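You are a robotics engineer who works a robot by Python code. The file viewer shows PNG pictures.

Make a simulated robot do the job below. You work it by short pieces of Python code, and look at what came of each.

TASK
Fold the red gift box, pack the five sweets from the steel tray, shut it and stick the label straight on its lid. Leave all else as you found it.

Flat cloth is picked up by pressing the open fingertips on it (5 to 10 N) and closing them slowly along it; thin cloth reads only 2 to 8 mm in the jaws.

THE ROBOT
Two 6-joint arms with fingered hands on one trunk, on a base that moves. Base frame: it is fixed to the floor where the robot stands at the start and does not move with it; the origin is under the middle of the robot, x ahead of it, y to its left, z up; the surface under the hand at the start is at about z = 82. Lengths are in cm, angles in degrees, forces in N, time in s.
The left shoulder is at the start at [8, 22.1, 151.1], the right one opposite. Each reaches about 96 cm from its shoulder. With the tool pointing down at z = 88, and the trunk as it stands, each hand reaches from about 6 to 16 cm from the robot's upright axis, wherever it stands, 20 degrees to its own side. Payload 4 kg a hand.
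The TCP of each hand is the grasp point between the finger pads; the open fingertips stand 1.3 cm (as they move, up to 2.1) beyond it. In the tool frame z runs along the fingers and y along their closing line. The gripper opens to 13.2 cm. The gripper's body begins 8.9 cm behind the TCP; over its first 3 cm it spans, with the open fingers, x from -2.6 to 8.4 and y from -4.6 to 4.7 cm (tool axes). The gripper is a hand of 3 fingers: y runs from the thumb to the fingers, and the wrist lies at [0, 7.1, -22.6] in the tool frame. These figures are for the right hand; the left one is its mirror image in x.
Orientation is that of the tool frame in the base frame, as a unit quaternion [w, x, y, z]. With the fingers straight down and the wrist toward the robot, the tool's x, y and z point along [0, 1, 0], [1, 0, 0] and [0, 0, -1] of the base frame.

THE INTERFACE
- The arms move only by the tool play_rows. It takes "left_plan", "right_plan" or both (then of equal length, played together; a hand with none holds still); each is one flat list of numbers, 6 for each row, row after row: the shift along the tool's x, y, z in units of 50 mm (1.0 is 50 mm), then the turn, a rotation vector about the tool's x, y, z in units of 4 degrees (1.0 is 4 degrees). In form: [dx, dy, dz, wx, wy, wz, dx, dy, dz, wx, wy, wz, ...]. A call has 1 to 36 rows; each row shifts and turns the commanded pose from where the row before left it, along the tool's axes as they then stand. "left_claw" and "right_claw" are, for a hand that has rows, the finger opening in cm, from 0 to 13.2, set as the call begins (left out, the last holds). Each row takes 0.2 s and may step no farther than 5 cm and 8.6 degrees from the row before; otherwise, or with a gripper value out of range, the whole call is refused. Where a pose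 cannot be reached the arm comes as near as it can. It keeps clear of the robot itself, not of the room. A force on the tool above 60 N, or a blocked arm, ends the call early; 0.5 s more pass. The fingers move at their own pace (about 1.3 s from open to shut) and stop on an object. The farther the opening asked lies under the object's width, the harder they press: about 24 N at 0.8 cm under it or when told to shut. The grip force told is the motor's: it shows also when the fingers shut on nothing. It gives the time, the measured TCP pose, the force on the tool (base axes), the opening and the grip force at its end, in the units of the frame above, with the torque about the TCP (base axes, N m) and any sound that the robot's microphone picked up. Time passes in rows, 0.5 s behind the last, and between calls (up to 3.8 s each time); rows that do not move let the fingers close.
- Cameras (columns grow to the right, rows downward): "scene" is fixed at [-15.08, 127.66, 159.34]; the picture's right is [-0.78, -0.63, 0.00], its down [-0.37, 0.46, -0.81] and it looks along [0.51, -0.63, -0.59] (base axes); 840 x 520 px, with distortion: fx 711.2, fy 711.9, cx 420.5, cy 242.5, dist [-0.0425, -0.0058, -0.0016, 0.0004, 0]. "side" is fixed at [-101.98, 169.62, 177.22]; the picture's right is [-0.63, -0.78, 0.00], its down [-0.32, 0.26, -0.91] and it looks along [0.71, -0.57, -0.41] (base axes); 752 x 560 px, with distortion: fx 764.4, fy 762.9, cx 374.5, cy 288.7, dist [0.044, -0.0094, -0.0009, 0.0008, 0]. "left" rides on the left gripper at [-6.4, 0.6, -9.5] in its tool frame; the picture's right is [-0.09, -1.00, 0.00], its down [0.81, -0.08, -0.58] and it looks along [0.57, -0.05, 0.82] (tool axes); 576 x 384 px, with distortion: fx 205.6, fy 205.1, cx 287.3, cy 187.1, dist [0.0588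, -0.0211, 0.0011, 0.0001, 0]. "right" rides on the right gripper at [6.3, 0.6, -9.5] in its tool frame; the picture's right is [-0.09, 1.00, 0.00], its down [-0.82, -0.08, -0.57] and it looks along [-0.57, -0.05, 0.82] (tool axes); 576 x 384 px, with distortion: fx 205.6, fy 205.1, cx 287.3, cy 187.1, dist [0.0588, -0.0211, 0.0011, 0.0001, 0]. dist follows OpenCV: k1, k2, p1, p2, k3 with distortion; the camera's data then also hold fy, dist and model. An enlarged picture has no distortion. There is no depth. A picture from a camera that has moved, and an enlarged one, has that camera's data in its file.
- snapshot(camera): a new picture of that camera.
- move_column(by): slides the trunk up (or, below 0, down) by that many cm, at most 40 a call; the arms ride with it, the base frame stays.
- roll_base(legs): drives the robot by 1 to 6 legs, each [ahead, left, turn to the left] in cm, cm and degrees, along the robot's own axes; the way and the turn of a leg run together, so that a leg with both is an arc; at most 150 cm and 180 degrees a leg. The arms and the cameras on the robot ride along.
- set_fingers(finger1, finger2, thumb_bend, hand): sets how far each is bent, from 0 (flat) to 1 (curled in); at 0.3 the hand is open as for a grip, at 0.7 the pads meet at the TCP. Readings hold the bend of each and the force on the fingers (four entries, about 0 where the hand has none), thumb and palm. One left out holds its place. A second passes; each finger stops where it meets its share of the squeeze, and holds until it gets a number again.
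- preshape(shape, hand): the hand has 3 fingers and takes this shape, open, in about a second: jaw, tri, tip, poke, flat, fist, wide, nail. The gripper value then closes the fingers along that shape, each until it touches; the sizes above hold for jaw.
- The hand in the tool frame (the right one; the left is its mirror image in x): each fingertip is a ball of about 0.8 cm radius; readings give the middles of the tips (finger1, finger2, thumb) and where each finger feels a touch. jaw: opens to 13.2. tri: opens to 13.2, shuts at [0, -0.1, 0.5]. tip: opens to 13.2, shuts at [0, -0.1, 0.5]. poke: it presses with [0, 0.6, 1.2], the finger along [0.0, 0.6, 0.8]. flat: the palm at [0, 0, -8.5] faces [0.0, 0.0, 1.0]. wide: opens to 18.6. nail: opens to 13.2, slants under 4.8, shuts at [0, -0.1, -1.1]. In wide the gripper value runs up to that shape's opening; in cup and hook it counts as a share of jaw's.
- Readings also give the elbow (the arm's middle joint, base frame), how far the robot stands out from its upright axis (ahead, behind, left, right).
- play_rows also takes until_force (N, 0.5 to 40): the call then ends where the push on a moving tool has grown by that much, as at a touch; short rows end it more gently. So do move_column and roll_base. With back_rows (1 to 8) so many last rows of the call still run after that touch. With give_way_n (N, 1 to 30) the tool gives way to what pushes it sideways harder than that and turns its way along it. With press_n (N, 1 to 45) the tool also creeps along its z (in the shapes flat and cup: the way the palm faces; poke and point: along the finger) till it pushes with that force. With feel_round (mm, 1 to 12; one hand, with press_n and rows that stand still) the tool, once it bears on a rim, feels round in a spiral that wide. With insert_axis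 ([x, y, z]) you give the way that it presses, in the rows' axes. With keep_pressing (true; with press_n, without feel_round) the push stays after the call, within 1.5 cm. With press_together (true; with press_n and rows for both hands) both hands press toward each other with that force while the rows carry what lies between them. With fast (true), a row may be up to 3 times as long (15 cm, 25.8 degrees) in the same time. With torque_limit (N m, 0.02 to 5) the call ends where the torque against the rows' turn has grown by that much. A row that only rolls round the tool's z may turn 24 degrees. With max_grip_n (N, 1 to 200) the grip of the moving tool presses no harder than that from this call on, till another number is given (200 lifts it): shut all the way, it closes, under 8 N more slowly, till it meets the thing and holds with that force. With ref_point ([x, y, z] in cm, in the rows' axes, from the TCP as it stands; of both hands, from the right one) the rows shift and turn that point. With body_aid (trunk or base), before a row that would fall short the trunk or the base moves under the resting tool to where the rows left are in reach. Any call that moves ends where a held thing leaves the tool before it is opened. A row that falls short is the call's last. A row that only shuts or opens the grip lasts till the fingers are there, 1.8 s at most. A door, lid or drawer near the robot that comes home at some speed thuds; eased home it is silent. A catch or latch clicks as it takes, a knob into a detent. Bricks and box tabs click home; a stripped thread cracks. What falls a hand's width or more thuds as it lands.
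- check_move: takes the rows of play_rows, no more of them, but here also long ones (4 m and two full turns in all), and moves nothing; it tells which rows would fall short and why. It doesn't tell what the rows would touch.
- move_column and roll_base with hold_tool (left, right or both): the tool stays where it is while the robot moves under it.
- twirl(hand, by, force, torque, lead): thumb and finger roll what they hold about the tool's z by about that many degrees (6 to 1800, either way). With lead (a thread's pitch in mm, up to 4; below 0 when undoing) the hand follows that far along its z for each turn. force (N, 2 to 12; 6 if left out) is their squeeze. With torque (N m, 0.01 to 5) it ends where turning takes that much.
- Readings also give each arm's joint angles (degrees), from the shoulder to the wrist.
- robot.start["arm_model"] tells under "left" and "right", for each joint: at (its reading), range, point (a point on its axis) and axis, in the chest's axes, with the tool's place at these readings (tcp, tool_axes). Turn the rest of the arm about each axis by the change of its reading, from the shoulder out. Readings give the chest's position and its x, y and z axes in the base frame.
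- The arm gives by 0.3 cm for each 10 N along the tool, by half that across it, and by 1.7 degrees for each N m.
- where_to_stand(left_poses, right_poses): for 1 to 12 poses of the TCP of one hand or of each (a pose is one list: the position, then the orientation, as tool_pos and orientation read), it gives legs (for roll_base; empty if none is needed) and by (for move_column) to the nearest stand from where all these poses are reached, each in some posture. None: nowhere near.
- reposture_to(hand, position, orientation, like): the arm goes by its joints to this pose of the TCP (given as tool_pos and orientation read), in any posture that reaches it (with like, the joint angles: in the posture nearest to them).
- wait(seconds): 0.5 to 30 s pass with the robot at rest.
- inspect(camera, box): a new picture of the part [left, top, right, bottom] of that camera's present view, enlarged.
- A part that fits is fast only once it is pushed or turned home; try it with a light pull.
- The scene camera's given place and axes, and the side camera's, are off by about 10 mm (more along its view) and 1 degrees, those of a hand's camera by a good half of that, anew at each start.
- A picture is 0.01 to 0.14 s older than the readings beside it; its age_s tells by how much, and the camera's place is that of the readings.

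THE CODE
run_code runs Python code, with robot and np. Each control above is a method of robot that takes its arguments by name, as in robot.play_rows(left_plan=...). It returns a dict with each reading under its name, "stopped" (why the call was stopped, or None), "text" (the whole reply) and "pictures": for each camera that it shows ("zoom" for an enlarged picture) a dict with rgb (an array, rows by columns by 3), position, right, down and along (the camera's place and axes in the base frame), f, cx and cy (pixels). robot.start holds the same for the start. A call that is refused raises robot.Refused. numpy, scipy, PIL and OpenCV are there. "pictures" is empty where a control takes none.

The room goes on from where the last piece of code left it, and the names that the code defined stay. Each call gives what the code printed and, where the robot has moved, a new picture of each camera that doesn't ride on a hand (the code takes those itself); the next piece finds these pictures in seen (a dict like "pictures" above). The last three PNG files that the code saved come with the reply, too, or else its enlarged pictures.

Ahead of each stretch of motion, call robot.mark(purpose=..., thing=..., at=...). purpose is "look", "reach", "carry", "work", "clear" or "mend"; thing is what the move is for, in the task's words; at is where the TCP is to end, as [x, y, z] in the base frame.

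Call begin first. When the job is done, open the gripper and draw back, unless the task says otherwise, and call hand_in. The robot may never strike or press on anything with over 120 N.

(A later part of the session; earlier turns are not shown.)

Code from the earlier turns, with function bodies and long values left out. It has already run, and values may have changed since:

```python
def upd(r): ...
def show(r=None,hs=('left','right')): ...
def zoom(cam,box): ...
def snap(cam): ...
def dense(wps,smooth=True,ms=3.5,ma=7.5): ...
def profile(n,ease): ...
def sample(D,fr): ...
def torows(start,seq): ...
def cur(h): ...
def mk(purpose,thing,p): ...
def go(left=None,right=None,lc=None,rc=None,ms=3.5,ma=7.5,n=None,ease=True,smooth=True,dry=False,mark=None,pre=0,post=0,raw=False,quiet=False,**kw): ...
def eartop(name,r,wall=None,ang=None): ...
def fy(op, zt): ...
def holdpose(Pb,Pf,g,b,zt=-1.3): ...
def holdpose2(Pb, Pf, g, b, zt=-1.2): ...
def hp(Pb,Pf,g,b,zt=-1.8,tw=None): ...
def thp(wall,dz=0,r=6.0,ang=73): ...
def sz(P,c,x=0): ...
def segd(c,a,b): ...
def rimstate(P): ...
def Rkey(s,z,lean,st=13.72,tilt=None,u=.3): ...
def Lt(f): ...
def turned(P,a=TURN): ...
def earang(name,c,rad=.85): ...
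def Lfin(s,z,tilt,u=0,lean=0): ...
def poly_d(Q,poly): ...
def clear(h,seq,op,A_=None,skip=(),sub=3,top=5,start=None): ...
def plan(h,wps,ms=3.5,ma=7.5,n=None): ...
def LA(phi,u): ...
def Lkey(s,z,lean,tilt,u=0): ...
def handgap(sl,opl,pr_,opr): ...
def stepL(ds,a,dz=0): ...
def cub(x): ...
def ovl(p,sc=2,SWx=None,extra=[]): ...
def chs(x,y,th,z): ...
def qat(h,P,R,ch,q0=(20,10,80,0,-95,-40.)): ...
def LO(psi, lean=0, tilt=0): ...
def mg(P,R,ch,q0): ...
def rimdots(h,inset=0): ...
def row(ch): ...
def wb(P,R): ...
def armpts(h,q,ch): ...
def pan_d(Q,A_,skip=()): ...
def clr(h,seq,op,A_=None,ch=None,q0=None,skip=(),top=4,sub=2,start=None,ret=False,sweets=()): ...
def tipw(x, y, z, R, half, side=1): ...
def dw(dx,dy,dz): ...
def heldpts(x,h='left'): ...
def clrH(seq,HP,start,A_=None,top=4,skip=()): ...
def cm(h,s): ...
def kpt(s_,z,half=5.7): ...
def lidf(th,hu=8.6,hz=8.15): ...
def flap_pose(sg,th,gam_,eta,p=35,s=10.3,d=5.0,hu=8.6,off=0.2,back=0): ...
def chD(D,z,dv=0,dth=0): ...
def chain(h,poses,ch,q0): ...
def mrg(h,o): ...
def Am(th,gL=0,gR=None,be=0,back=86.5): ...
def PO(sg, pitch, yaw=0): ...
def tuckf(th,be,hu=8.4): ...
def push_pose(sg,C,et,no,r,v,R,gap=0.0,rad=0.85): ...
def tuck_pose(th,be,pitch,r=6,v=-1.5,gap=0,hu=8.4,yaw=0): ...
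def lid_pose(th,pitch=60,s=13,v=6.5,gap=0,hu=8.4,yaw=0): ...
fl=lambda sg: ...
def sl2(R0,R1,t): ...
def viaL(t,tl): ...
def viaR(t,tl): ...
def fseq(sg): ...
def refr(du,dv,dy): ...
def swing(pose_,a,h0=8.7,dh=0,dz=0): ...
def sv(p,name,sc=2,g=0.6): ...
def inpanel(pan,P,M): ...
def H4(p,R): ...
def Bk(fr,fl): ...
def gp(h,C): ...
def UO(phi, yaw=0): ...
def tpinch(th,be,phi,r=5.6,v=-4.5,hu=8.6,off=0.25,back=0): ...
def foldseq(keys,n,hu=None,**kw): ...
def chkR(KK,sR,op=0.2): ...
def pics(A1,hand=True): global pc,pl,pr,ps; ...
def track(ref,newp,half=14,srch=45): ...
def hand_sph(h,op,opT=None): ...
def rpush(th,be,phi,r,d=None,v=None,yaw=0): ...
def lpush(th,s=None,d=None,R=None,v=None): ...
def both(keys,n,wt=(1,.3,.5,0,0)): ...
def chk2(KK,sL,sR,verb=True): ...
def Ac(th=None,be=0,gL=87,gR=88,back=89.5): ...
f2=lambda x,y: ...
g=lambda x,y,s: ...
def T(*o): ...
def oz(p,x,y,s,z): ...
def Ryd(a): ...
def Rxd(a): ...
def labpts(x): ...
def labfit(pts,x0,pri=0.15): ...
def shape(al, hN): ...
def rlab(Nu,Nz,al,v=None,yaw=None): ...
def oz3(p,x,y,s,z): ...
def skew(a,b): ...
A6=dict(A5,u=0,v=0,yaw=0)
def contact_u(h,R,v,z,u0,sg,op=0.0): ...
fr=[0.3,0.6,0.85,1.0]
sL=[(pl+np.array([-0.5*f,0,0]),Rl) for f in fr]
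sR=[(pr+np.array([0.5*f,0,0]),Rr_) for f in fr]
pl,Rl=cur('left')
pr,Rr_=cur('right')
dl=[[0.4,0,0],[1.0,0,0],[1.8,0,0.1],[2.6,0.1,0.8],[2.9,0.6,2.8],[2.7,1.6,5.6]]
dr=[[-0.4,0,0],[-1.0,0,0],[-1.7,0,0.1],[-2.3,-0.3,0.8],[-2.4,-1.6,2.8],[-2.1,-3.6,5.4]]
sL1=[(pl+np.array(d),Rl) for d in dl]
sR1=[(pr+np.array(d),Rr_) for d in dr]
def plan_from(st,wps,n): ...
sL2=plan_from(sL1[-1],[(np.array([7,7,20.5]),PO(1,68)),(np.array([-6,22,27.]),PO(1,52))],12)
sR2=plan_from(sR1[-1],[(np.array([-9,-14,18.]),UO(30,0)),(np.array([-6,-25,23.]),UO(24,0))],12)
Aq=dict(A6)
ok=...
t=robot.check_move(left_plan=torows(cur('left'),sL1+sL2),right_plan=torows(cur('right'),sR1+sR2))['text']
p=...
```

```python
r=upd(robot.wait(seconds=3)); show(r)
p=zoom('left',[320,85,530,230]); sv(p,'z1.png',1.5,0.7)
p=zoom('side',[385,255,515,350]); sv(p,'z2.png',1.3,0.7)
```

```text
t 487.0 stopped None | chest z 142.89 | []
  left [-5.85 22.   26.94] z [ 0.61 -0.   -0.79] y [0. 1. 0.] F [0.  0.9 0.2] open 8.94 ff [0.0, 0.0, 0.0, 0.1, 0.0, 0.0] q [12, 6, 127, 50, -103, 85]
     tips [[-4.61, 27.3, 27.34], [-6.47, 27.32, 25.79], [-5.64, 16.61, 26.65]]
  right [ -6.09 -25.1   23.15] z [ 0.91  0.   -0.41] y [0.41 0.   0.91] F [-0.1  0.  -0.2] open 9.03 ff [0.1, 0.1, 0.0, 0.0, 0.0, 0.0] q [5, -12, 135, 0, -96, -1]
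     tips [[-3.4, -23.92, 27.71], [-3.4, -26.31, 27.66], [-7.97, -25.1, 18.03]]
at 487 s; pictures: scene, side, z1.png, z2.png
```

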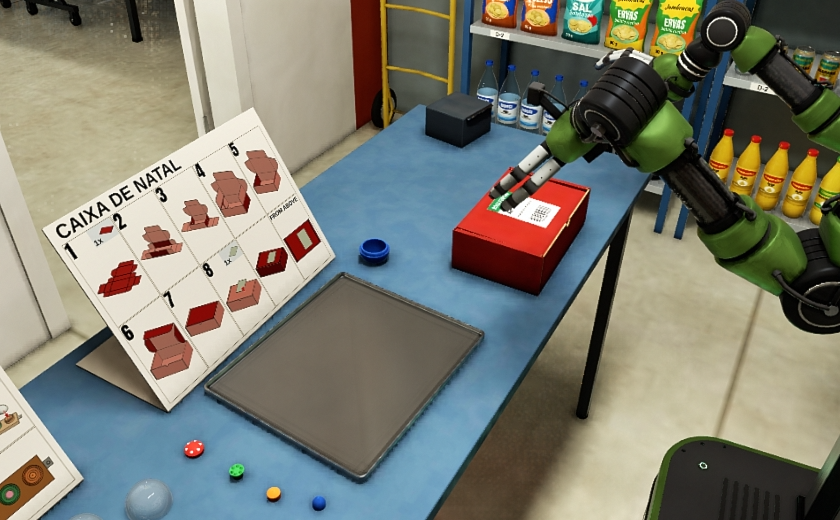

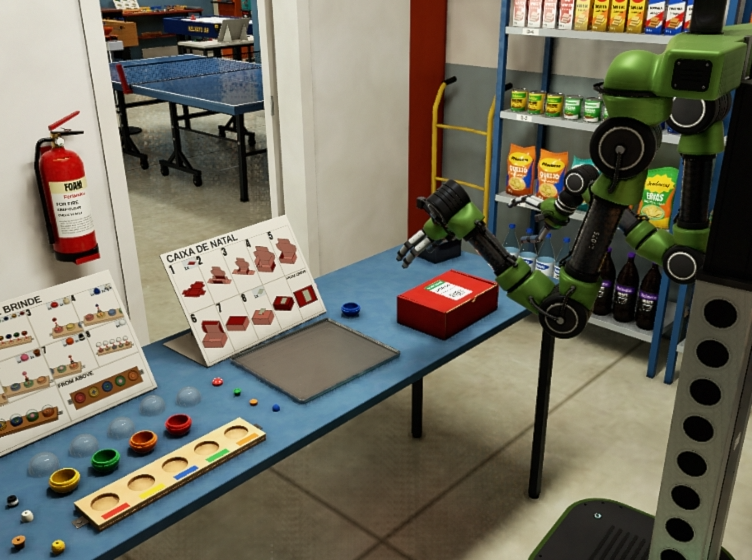

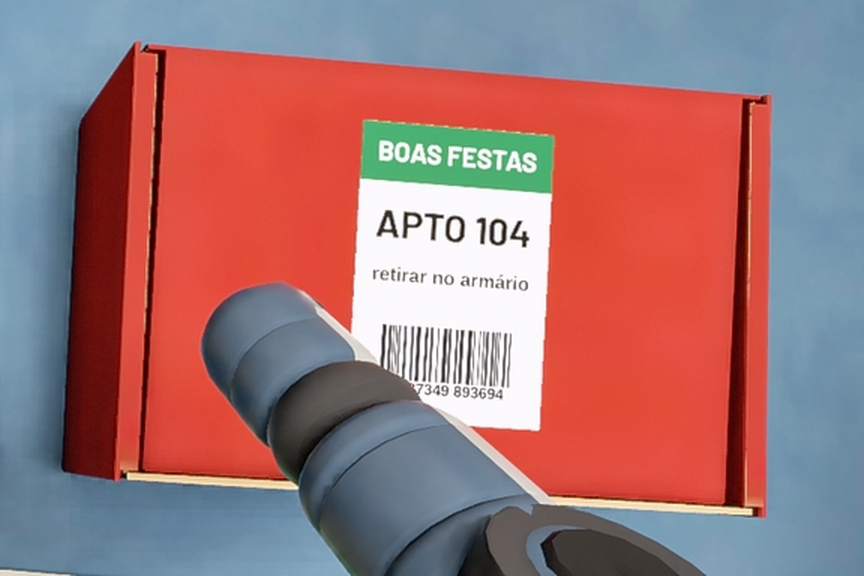

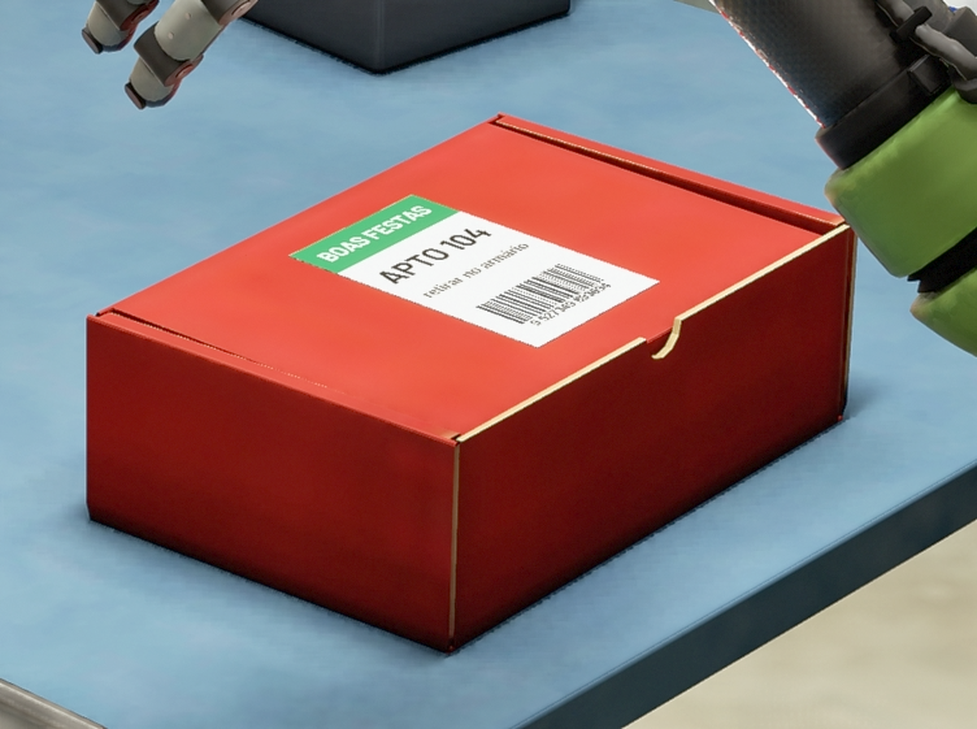

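Request:
hand_in()

```text
Handed in.
```

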